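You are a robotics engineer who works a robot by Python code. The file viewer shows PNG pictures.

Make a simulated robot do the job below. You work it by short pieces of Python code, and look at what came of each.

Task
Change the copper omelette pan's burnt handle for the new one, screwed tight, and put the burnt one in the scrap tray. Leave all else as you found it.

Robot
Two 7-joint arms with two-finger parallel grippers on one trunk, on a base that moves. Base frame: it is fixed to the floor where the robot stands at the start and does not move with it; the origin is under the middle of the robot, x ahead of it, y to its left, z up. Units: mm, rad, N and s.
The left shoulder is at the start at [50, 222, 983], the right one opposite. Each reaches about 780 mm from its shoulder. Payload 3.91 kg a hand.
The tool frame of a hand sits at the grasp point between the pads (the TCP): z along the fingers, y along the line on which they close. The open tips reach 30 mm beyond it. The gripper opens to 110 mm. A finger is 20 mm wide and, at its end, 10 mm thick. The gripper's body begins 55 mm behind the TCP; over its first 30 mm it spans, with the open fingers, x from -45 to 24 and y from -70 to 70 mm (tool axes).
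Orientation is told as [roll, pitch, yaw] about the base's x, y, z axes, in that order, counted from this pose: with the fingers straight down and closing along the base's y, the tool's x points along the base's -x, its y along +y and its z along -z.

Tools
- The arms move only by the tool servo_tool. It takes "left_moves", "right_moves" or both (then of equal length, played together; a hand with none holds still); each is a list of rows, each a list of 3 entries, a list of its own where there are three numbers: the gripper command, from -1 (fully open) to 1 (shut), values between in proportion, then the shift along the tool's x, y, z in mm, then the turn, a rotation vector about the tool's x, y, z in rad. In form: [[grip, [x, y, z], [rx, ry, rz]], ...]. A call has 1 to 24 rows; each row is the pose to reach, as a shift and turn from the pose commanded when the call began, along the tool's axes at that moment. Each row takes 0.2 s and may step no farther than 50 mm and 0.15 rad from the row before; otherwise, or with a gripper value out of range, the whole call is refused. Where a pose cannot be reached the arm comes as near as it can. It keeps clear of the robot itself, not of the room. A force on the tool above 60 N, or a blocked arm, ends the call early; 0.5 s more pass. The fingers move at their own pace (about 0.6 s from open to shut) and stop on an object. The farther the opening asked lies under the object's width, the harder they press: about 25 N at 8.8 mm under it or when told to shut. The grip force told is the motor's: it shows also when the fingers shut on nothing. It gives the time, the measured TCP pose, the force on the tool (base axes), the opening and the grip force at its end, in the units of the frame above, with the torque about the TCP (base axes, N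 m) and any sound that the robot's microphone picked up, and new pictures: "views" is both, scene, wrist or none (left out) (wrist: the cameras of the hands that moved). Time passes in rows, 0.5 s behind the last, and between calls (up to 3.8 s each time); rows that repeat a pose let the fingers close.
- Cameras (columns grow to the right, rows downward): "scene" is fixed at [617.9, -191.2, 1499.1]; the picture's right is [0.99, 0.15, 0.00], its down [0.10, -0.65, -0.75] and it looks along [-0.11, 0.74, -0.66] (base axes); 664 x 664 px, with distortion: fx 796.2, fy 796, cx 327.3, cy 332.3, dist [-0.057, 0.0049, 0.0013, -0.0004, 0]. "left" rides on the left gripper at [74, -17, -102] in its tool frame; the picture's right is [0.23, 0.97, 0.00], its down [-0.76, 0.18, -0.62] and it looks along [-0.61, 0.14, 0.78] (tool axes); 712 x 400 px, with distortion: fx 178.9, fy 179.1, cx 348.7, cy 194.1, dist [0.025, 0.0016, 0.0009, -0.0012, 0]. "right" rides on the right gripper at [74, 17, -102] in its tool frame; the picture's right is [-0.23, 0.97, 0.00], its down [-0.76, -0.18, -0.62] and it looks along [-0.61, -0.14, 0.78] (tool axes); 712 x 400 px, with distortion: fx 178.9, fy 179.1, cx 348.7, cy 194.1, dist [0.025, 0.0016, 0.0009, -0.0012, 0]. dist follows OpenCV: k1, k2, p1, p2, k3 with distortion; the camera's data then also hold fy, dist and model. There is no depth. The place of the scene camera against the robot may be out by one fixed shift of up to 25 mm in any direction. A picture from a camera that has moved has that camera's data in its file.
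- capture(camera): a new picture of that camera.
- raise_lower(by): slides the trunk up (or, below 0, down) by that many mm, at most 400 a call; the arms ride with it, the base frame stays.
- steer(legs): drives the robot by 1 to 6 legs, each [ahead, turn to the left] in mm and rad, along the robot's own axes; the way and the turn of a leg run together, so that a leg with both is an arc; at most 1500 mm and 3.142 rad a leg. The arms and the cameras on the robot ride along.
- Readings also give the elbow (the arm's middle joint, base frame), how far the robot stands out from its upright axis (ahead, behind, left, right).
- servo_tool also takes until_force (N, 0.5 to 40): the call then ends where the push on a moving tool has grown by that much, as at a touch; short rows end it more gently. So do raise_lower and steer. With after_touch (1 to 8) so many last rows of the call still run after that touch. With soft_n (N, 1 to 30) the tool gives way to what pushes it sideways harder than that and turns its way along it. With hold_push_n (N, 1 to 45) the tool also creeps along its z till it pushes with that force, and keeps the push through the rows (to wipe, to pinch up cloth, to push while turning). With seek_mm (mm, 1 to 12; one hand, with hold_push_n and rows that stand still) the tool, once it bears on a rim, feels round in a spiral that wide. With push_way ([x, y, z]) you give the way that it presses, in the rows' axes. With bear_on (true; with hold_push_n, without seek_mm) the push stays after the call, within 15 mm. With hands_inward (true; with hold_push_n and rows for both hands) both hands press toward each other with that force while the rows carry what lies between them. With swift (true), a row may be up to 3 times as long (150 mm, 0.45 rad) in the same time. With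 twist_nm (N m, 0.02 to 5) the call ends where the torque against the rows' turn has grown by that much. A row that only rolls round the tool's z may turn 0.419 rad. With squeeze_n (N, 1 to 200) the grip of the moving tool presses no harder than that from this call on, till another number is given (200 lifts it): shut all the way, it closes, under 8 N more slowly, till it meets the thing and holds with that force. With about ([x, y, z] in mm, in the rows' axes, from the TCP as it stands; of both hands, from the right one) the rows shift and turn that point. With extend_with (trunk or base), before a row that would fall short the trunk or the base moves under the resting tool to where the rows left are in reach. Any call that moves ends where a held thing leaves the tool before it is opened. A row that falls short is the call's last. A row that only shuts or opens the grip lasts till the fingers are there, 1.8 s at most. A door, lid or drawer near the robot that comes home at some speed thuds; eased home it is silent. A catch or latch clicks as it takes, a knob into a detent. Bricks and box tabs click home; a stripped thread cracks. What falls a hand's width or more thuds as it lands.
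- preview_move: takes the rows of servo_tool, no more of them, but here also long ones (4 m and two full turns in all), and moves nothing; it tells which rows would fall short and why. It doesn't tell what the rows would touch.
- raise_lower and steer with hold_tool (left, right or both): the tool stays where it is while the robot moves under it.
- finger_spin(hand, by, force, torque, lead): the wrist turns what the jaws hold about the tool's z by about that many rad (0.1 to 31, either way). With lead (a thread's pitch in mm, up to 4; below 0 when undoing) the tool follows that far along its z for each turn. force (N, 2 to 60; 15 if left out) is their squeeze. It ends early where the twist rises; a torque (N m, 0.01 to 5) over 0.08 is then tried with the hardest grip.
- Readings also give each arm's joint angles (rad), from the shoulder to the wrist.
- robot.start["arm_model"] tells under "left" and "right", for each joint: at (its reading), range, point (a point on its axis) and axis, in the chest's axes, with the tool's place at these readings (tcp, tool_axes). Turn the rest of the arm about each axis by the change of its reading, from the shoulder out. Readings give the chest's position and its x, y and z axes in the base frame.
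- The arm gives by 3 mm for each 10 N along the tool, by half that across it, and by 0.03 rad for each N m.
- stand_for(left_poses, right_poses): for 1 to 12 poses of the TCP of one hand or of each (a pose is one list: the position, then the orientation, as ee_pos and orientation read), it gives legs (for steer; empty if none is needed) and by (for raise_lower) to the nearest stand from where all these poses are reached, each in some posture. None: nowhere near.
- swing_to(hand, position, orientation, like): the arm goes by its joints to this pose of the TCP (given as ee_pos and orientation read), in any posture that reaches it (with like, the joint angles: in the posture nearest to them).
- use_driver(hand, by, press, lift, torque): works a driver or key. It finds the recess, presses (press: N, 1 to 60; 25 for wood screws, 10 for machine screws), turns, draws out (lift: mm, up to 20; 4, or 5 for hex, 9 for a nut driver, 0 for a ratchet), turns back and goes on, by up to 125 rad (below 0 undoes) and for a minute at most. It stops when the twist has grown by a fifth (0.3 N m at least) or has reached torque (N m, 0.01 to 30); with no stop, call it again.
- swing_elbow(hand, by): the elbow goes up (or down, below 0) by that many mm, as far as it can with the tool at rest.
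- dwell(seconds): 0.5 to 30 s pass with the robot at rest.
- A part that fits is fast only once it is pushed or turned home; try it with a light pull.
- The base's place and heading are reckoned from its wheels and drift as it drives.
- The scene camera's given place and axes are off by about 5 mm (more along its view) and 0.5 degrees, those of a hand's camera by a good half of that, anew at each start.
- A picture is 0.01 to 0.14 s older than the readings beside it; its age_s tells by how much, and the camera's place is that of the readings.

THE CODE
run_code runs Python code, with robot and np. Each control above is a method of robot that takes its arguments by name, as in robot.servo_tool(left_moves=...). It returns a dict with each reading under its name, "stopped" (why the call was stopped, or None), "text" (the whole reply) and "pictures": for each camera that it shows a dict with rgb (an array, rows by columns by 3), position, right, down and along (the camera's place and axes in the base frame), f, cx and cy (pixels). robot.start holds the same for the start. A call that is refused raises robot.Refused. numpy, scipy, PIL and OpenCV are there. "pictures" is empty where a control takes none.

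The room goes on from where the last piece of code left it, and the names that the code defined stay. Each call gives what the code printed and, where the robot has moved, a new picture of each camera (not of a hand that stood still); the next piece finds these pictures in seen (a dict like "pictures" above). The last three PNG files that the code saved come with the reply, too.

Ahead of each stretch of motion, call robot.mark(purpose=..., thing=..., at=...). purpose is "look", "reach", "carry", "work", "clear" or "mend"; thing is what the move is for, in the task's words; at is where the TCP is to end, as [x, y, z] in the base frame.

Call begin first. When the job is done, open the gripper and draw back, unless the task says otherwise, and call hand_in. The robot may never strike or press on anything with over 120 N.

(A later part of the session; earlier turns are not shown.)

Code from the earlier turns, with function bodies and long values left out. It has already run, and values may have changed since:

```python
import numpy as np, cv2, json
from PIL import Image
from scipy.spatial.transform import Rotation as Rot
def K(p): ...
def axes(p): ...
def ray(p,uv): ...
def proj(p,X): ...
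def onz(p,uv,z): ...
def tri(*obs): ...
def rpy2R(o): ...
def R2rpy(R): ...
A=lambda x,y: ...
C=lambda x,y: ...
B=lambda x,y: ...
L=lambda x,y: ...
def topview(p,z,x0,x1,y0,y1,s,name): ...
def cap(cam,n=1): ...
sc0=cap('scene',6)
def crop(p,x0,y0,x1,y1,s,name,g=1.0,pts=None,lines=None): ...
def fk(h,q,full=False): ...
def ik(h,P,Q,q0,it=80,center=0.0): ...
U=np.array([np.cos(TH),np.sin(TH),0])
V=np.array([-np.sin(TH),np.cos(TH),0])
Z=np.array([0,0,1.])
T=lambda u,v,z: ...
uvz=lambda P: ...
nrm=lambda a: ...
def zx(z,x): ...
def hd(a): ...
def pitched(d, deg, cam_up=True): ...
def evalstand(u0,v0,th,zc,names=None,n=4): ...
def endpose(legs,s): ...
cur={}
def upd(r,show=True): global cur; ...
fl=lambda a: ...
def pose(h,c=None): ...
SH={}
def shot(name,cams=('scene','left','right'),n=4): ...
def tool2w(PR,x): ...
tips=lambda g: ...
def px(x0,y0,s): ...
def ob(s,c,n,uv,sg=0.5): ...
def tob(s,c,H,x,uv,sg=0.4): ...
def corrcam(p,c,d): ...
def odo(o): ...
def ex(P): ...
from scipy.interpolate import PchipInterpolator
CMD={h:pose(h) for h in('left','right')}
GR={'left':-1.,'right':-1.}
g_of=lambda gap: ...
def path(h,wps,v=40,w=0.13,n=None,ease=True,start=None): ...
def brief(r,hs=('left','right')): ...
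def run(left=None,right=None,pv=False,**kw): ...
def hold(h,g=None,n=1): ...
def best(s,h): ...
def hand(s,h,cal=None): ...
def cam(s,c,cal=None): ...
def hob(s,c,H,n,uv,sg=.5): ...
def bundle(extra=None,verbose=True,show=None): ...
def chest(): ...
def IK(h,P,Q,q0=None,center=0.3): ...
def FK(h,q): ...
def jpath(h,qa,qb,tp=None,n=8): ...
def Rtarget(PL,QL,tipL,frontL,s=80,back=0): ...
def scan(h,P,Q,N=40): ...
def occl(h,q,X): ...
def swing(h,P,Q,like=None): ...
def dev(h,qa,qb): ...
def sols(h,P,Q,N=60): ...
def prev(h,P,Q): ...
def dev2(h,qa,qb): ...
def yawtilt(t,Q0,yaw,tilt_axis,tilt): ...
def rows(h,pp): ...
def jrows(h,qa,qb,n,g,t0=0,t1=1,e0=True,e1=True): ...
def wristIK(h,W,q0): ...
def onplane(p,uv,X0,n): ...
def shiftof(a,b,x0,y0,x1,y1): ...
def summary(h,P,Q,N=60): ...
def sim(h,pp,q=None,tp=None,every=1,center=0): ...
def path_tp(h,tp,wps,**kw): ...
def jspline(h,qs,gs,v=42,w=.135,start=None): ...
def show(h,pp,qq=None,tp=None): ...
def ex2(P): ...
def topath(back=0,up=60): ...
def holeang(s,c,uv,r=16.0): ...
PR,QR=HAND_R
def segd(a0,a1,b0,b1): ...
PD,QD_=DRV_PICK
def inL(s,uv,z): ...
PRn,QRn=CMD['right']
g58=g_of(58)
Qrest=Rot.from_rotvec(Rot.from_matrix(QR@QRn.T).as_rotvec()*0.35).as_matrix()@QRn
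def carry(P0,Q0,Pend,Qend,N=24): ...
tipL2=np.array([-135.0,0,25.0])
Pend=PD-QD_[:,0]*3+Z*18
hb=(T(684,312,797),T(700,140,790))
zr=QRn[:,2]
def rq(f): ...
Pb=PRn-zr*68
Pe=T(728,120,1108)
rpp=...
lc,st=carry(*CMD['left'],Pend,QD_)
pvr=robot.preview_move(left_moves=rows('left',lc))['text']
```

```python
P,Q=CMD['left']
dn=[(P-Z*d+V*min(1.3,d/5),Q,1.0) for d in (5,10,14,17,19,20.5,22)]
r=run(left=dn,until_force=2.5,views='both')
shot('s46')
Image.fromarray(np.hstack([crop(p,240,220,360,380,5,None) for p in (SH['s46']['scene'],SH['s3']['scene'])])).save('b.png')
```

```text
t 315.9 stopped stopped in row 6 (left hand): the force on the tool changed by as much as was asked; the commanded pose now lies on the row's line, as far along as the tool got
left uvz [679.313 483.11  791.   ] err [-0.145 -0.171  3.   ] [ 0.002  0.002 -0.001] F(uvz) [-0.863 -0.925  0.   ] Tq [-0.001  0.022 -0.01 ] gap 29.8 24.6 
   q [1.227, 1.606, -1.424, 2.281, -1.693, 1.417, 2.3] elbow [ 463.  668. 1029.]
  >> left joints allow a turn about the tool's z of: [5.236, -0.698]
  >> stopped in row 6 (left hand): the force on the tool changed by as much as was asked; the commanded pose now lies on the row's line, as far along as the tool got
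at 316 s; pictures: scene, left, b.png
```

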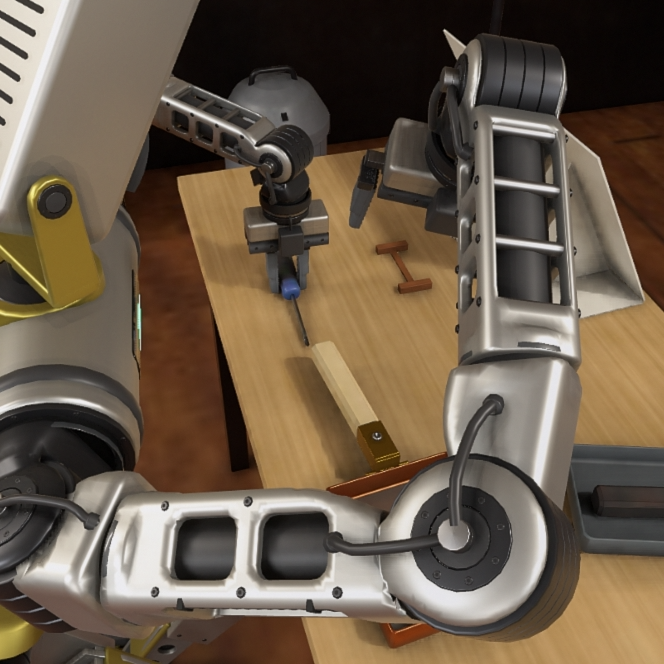

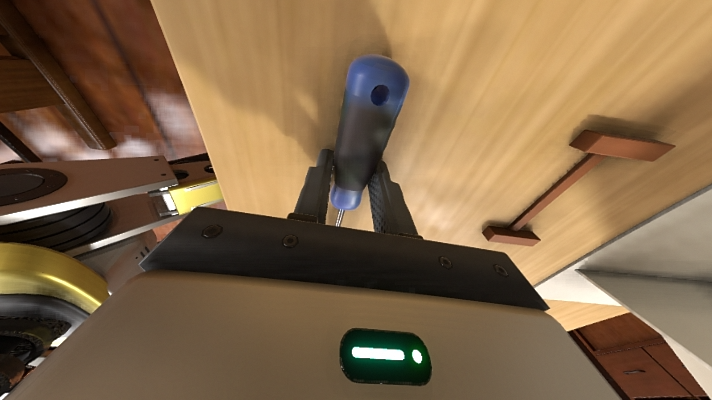

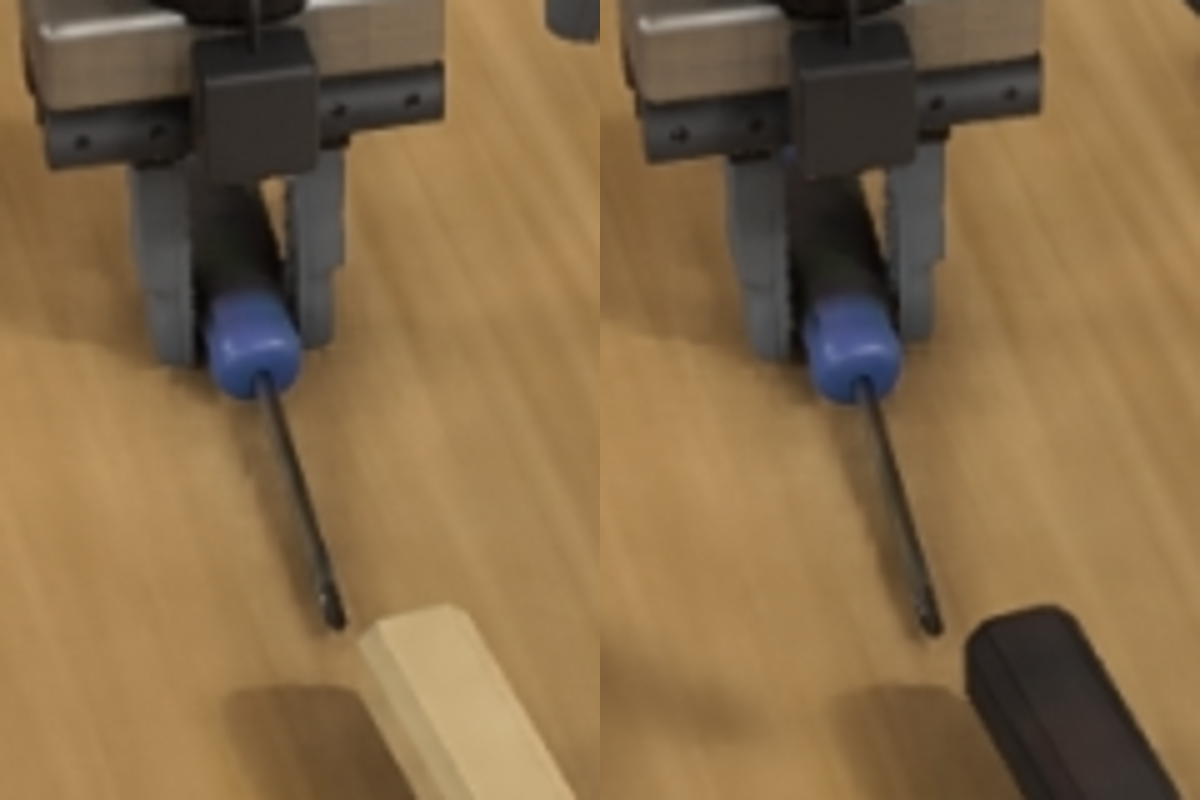

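```python
P,Q=CMD['left']
Pe=P+Z*150+V*15
up=[(P,Q,g_of(40)),(P,Q,g_of(56)),(P+Z*12,Q,g_of(60)),(P+Z*42,Q,g_of(70)),(P+Z*82+V*4,Q,-0.7),(P+Z*122+V*10,Q,-1.0),(P+Z*144+V*14,Q,-1.0),(Pe,Q,-1.0)]
pvr=robot.preview_move(left_moves=rows('left',up))['text'];print(pvr)
if 'every row is in reach' in pvr:
    robot.mark(purpose='clear',thing='screwdriver (left hand lets go)',at=[float(x) for x in Pe])
    r=run(left=up,views='both')
    shot('s47')
    Image.fromarray(np.hstack([SH['s47']['scene']['rgb'],sc0['rgb']])).save('a.png')
    Image.fromarray(np.hstack([crop(p,240,220,460,510,3,None) for p in (SH['s47']['scene'],sc0)])).save('b.png')
    Image.fromarray(SH['s47']['right']['rgb']).resize((1424,800),Image.BICUBIC).save('c.png')
```

```text
every row is in reach
t 318.3 stopped None
left uvz [679.166 497.693 941.3  ] err [ 0.039 -0.441  0.3  ] [-0.002 -0.002 -0.003] F(uvz) [-0.307 -0.19   0.4  ] Tq [-0.013 -0.005  0.01 ] gap 110.1 0.1 
   q [1.466, 1.593, -1.07, 2.203, -1.325, 1.885, 2.262] elbow [ 465.  667. 1038.]
  >> left joints allow a turn about the tool's z of: [5.236, -0.698]
at 318 s; pictures: scene, left, a.png, b.png, c.png
```

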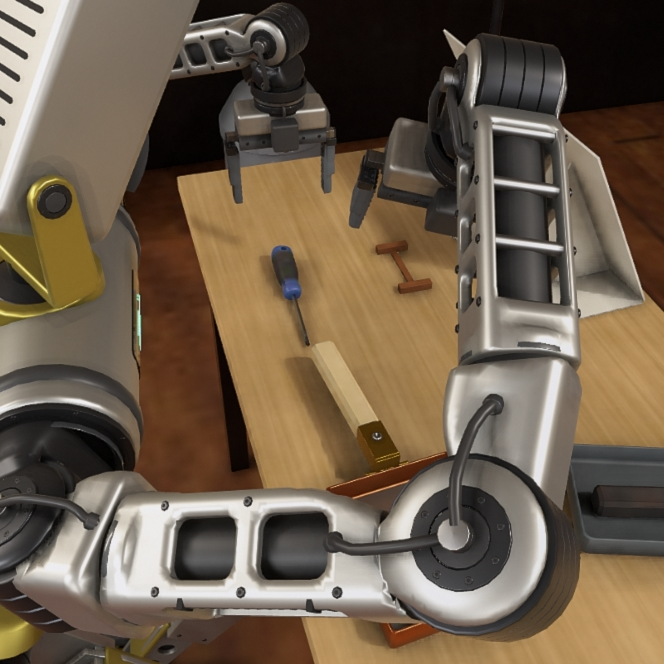

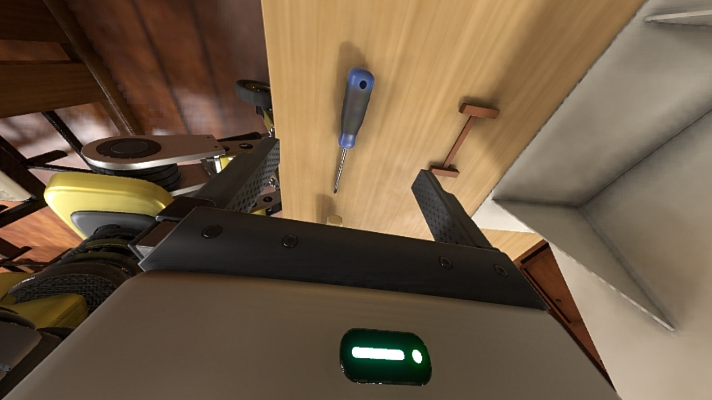

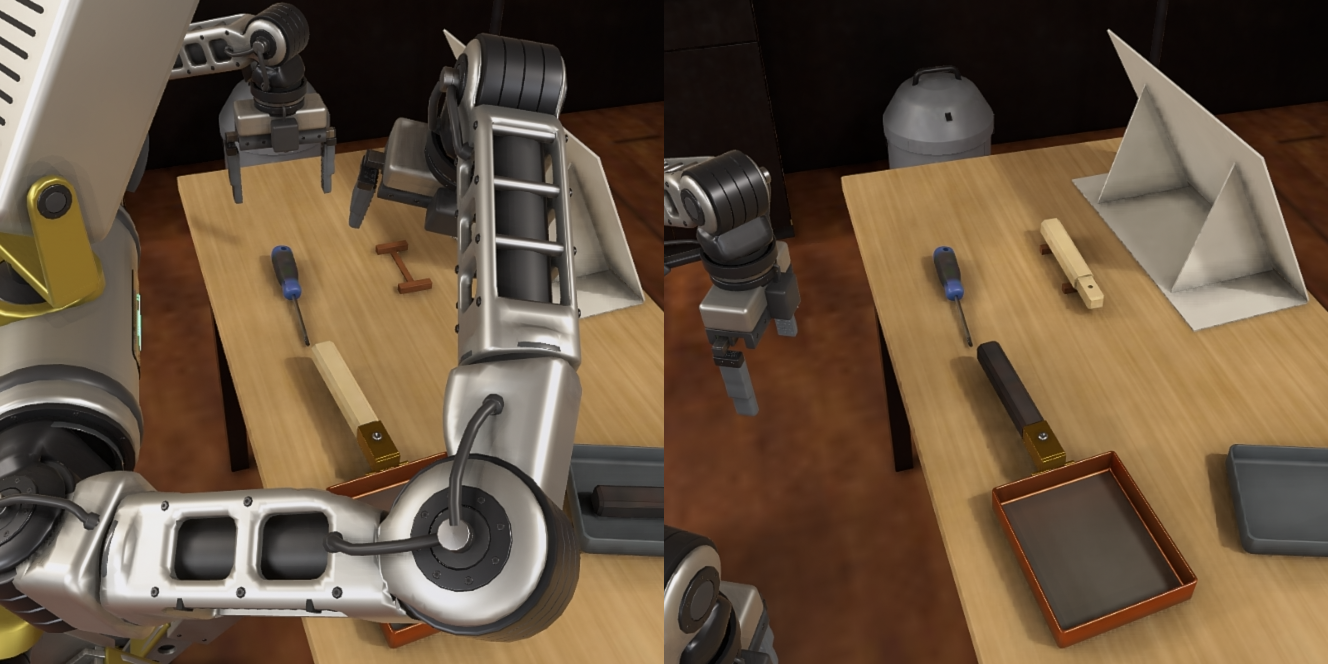

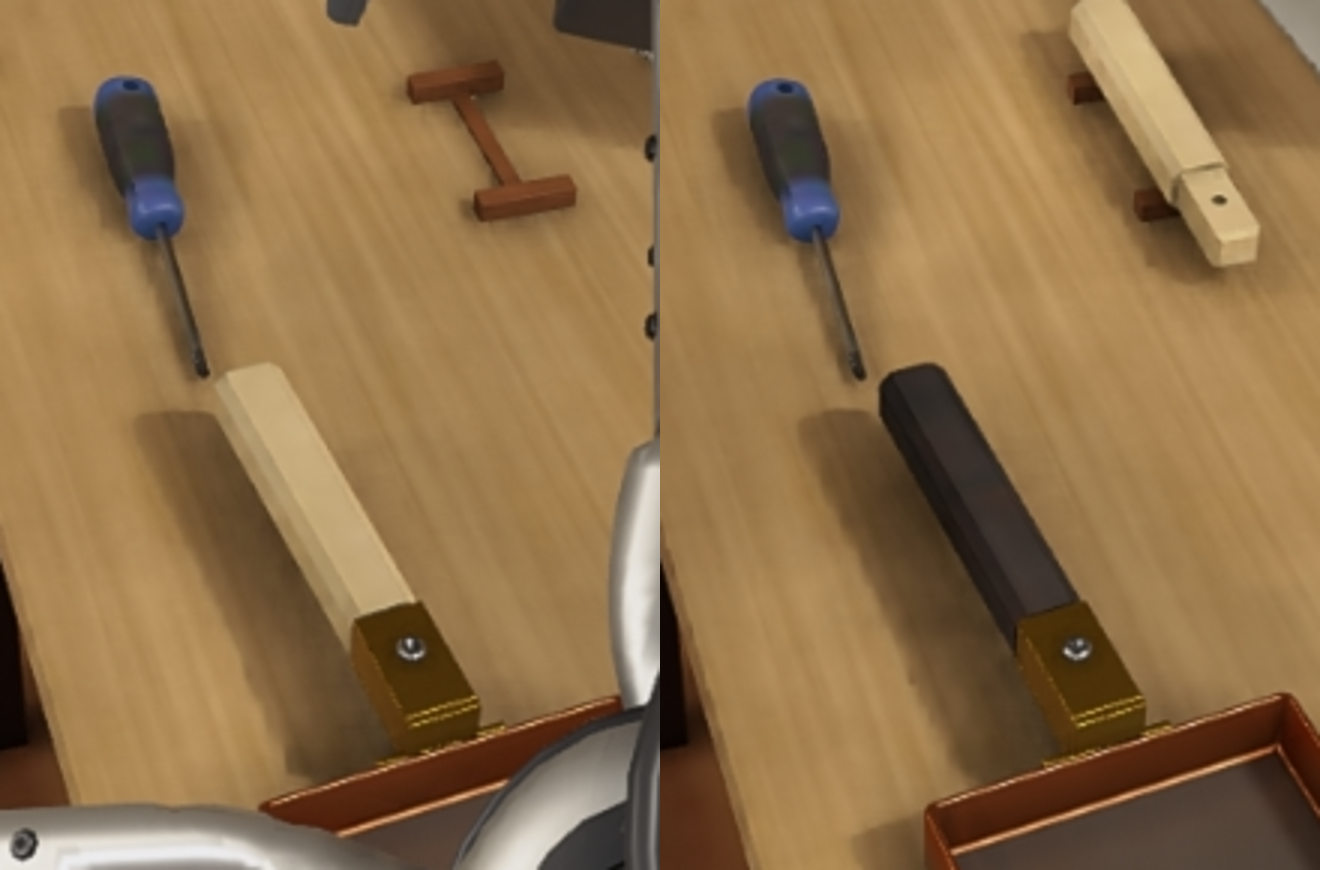

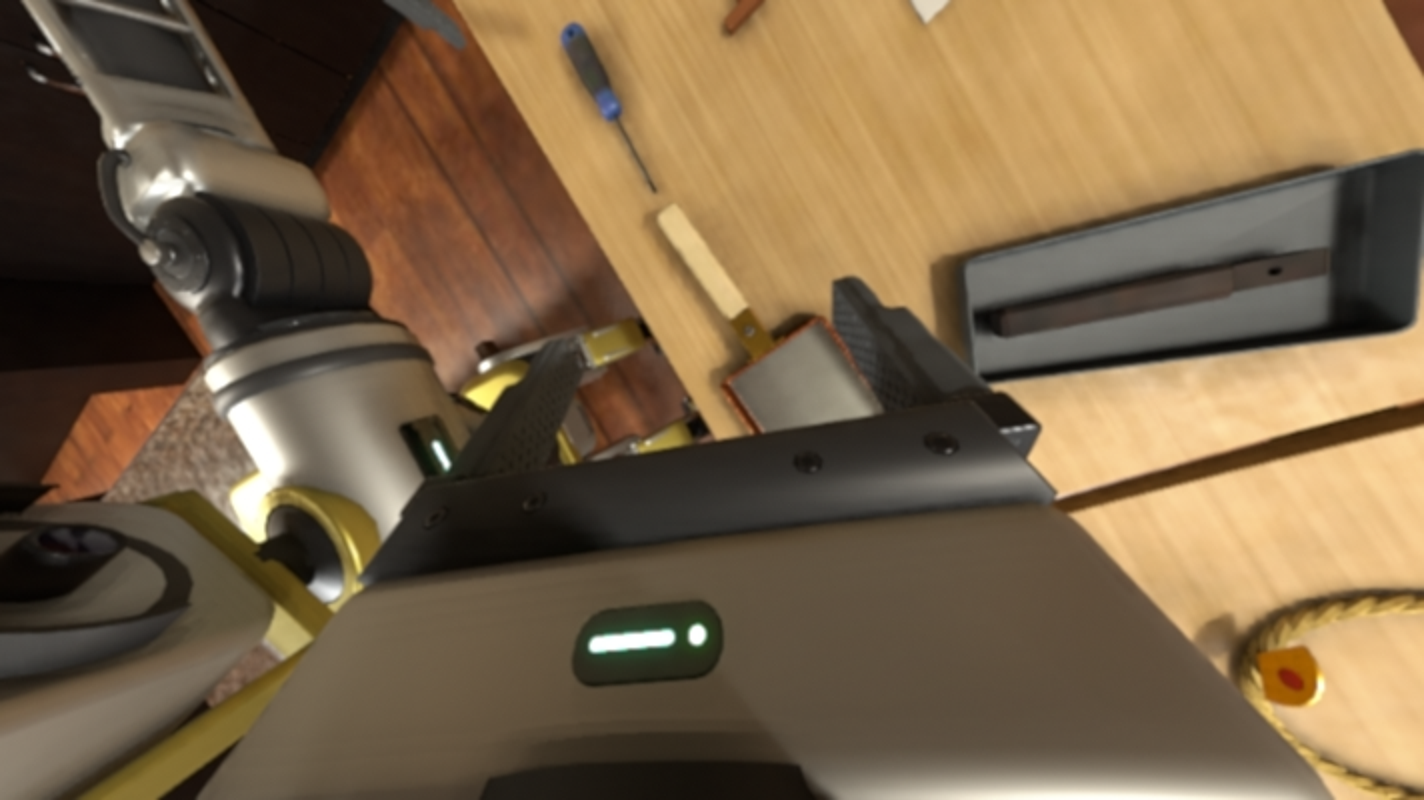

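```python
s=cap('scene',8)
Image.fromarray(np.hstack([crop(p,345,405,415,485,9,None,0.8) for p in (s,sc0)])).save('a.png')
Image.fromarray(np.hstack([crop(p,240,220,340,360,5,None) for p in (s,SH['s47']['scene'])])).save('b.png')
print(cur['left_finger_gap'],cur['right_finger_gap'],uvz(pose('left')[0]),uvz(pose('right')[0]))
```

```text
110.1 109.9 [679.166 497.693 941.3  ] [ 727.11   121.456 1107.3  ]
at 318 s; pictures: a.png, b.png
```

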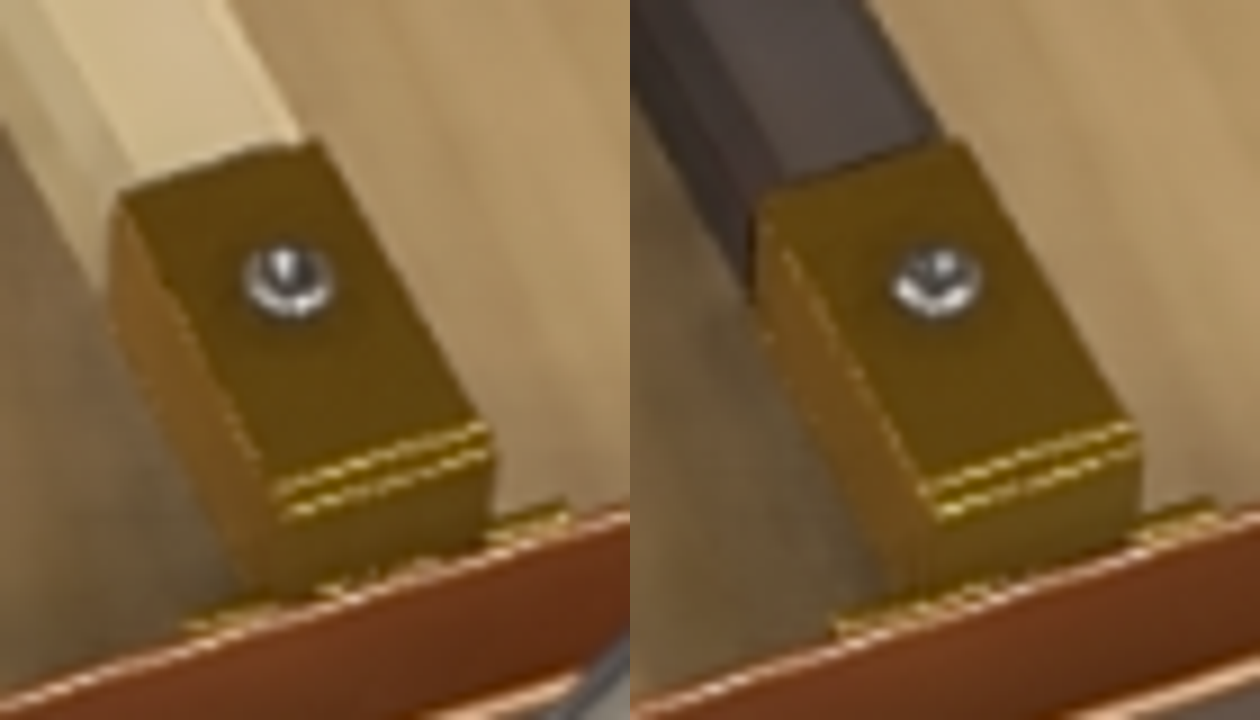

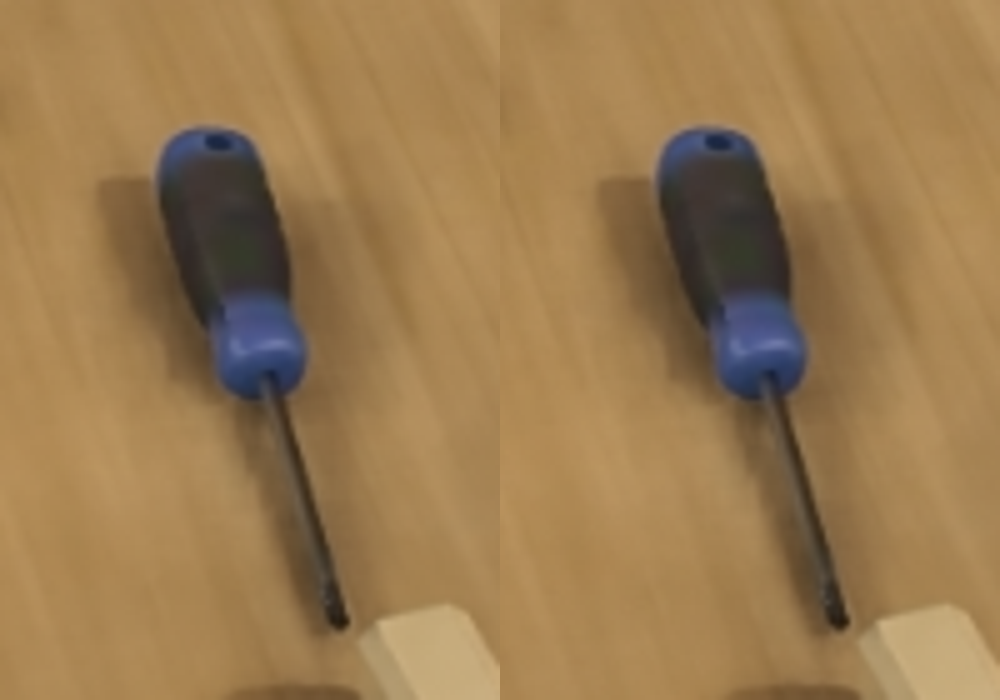

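Request:
hand_in()

```text
Handed in.
```

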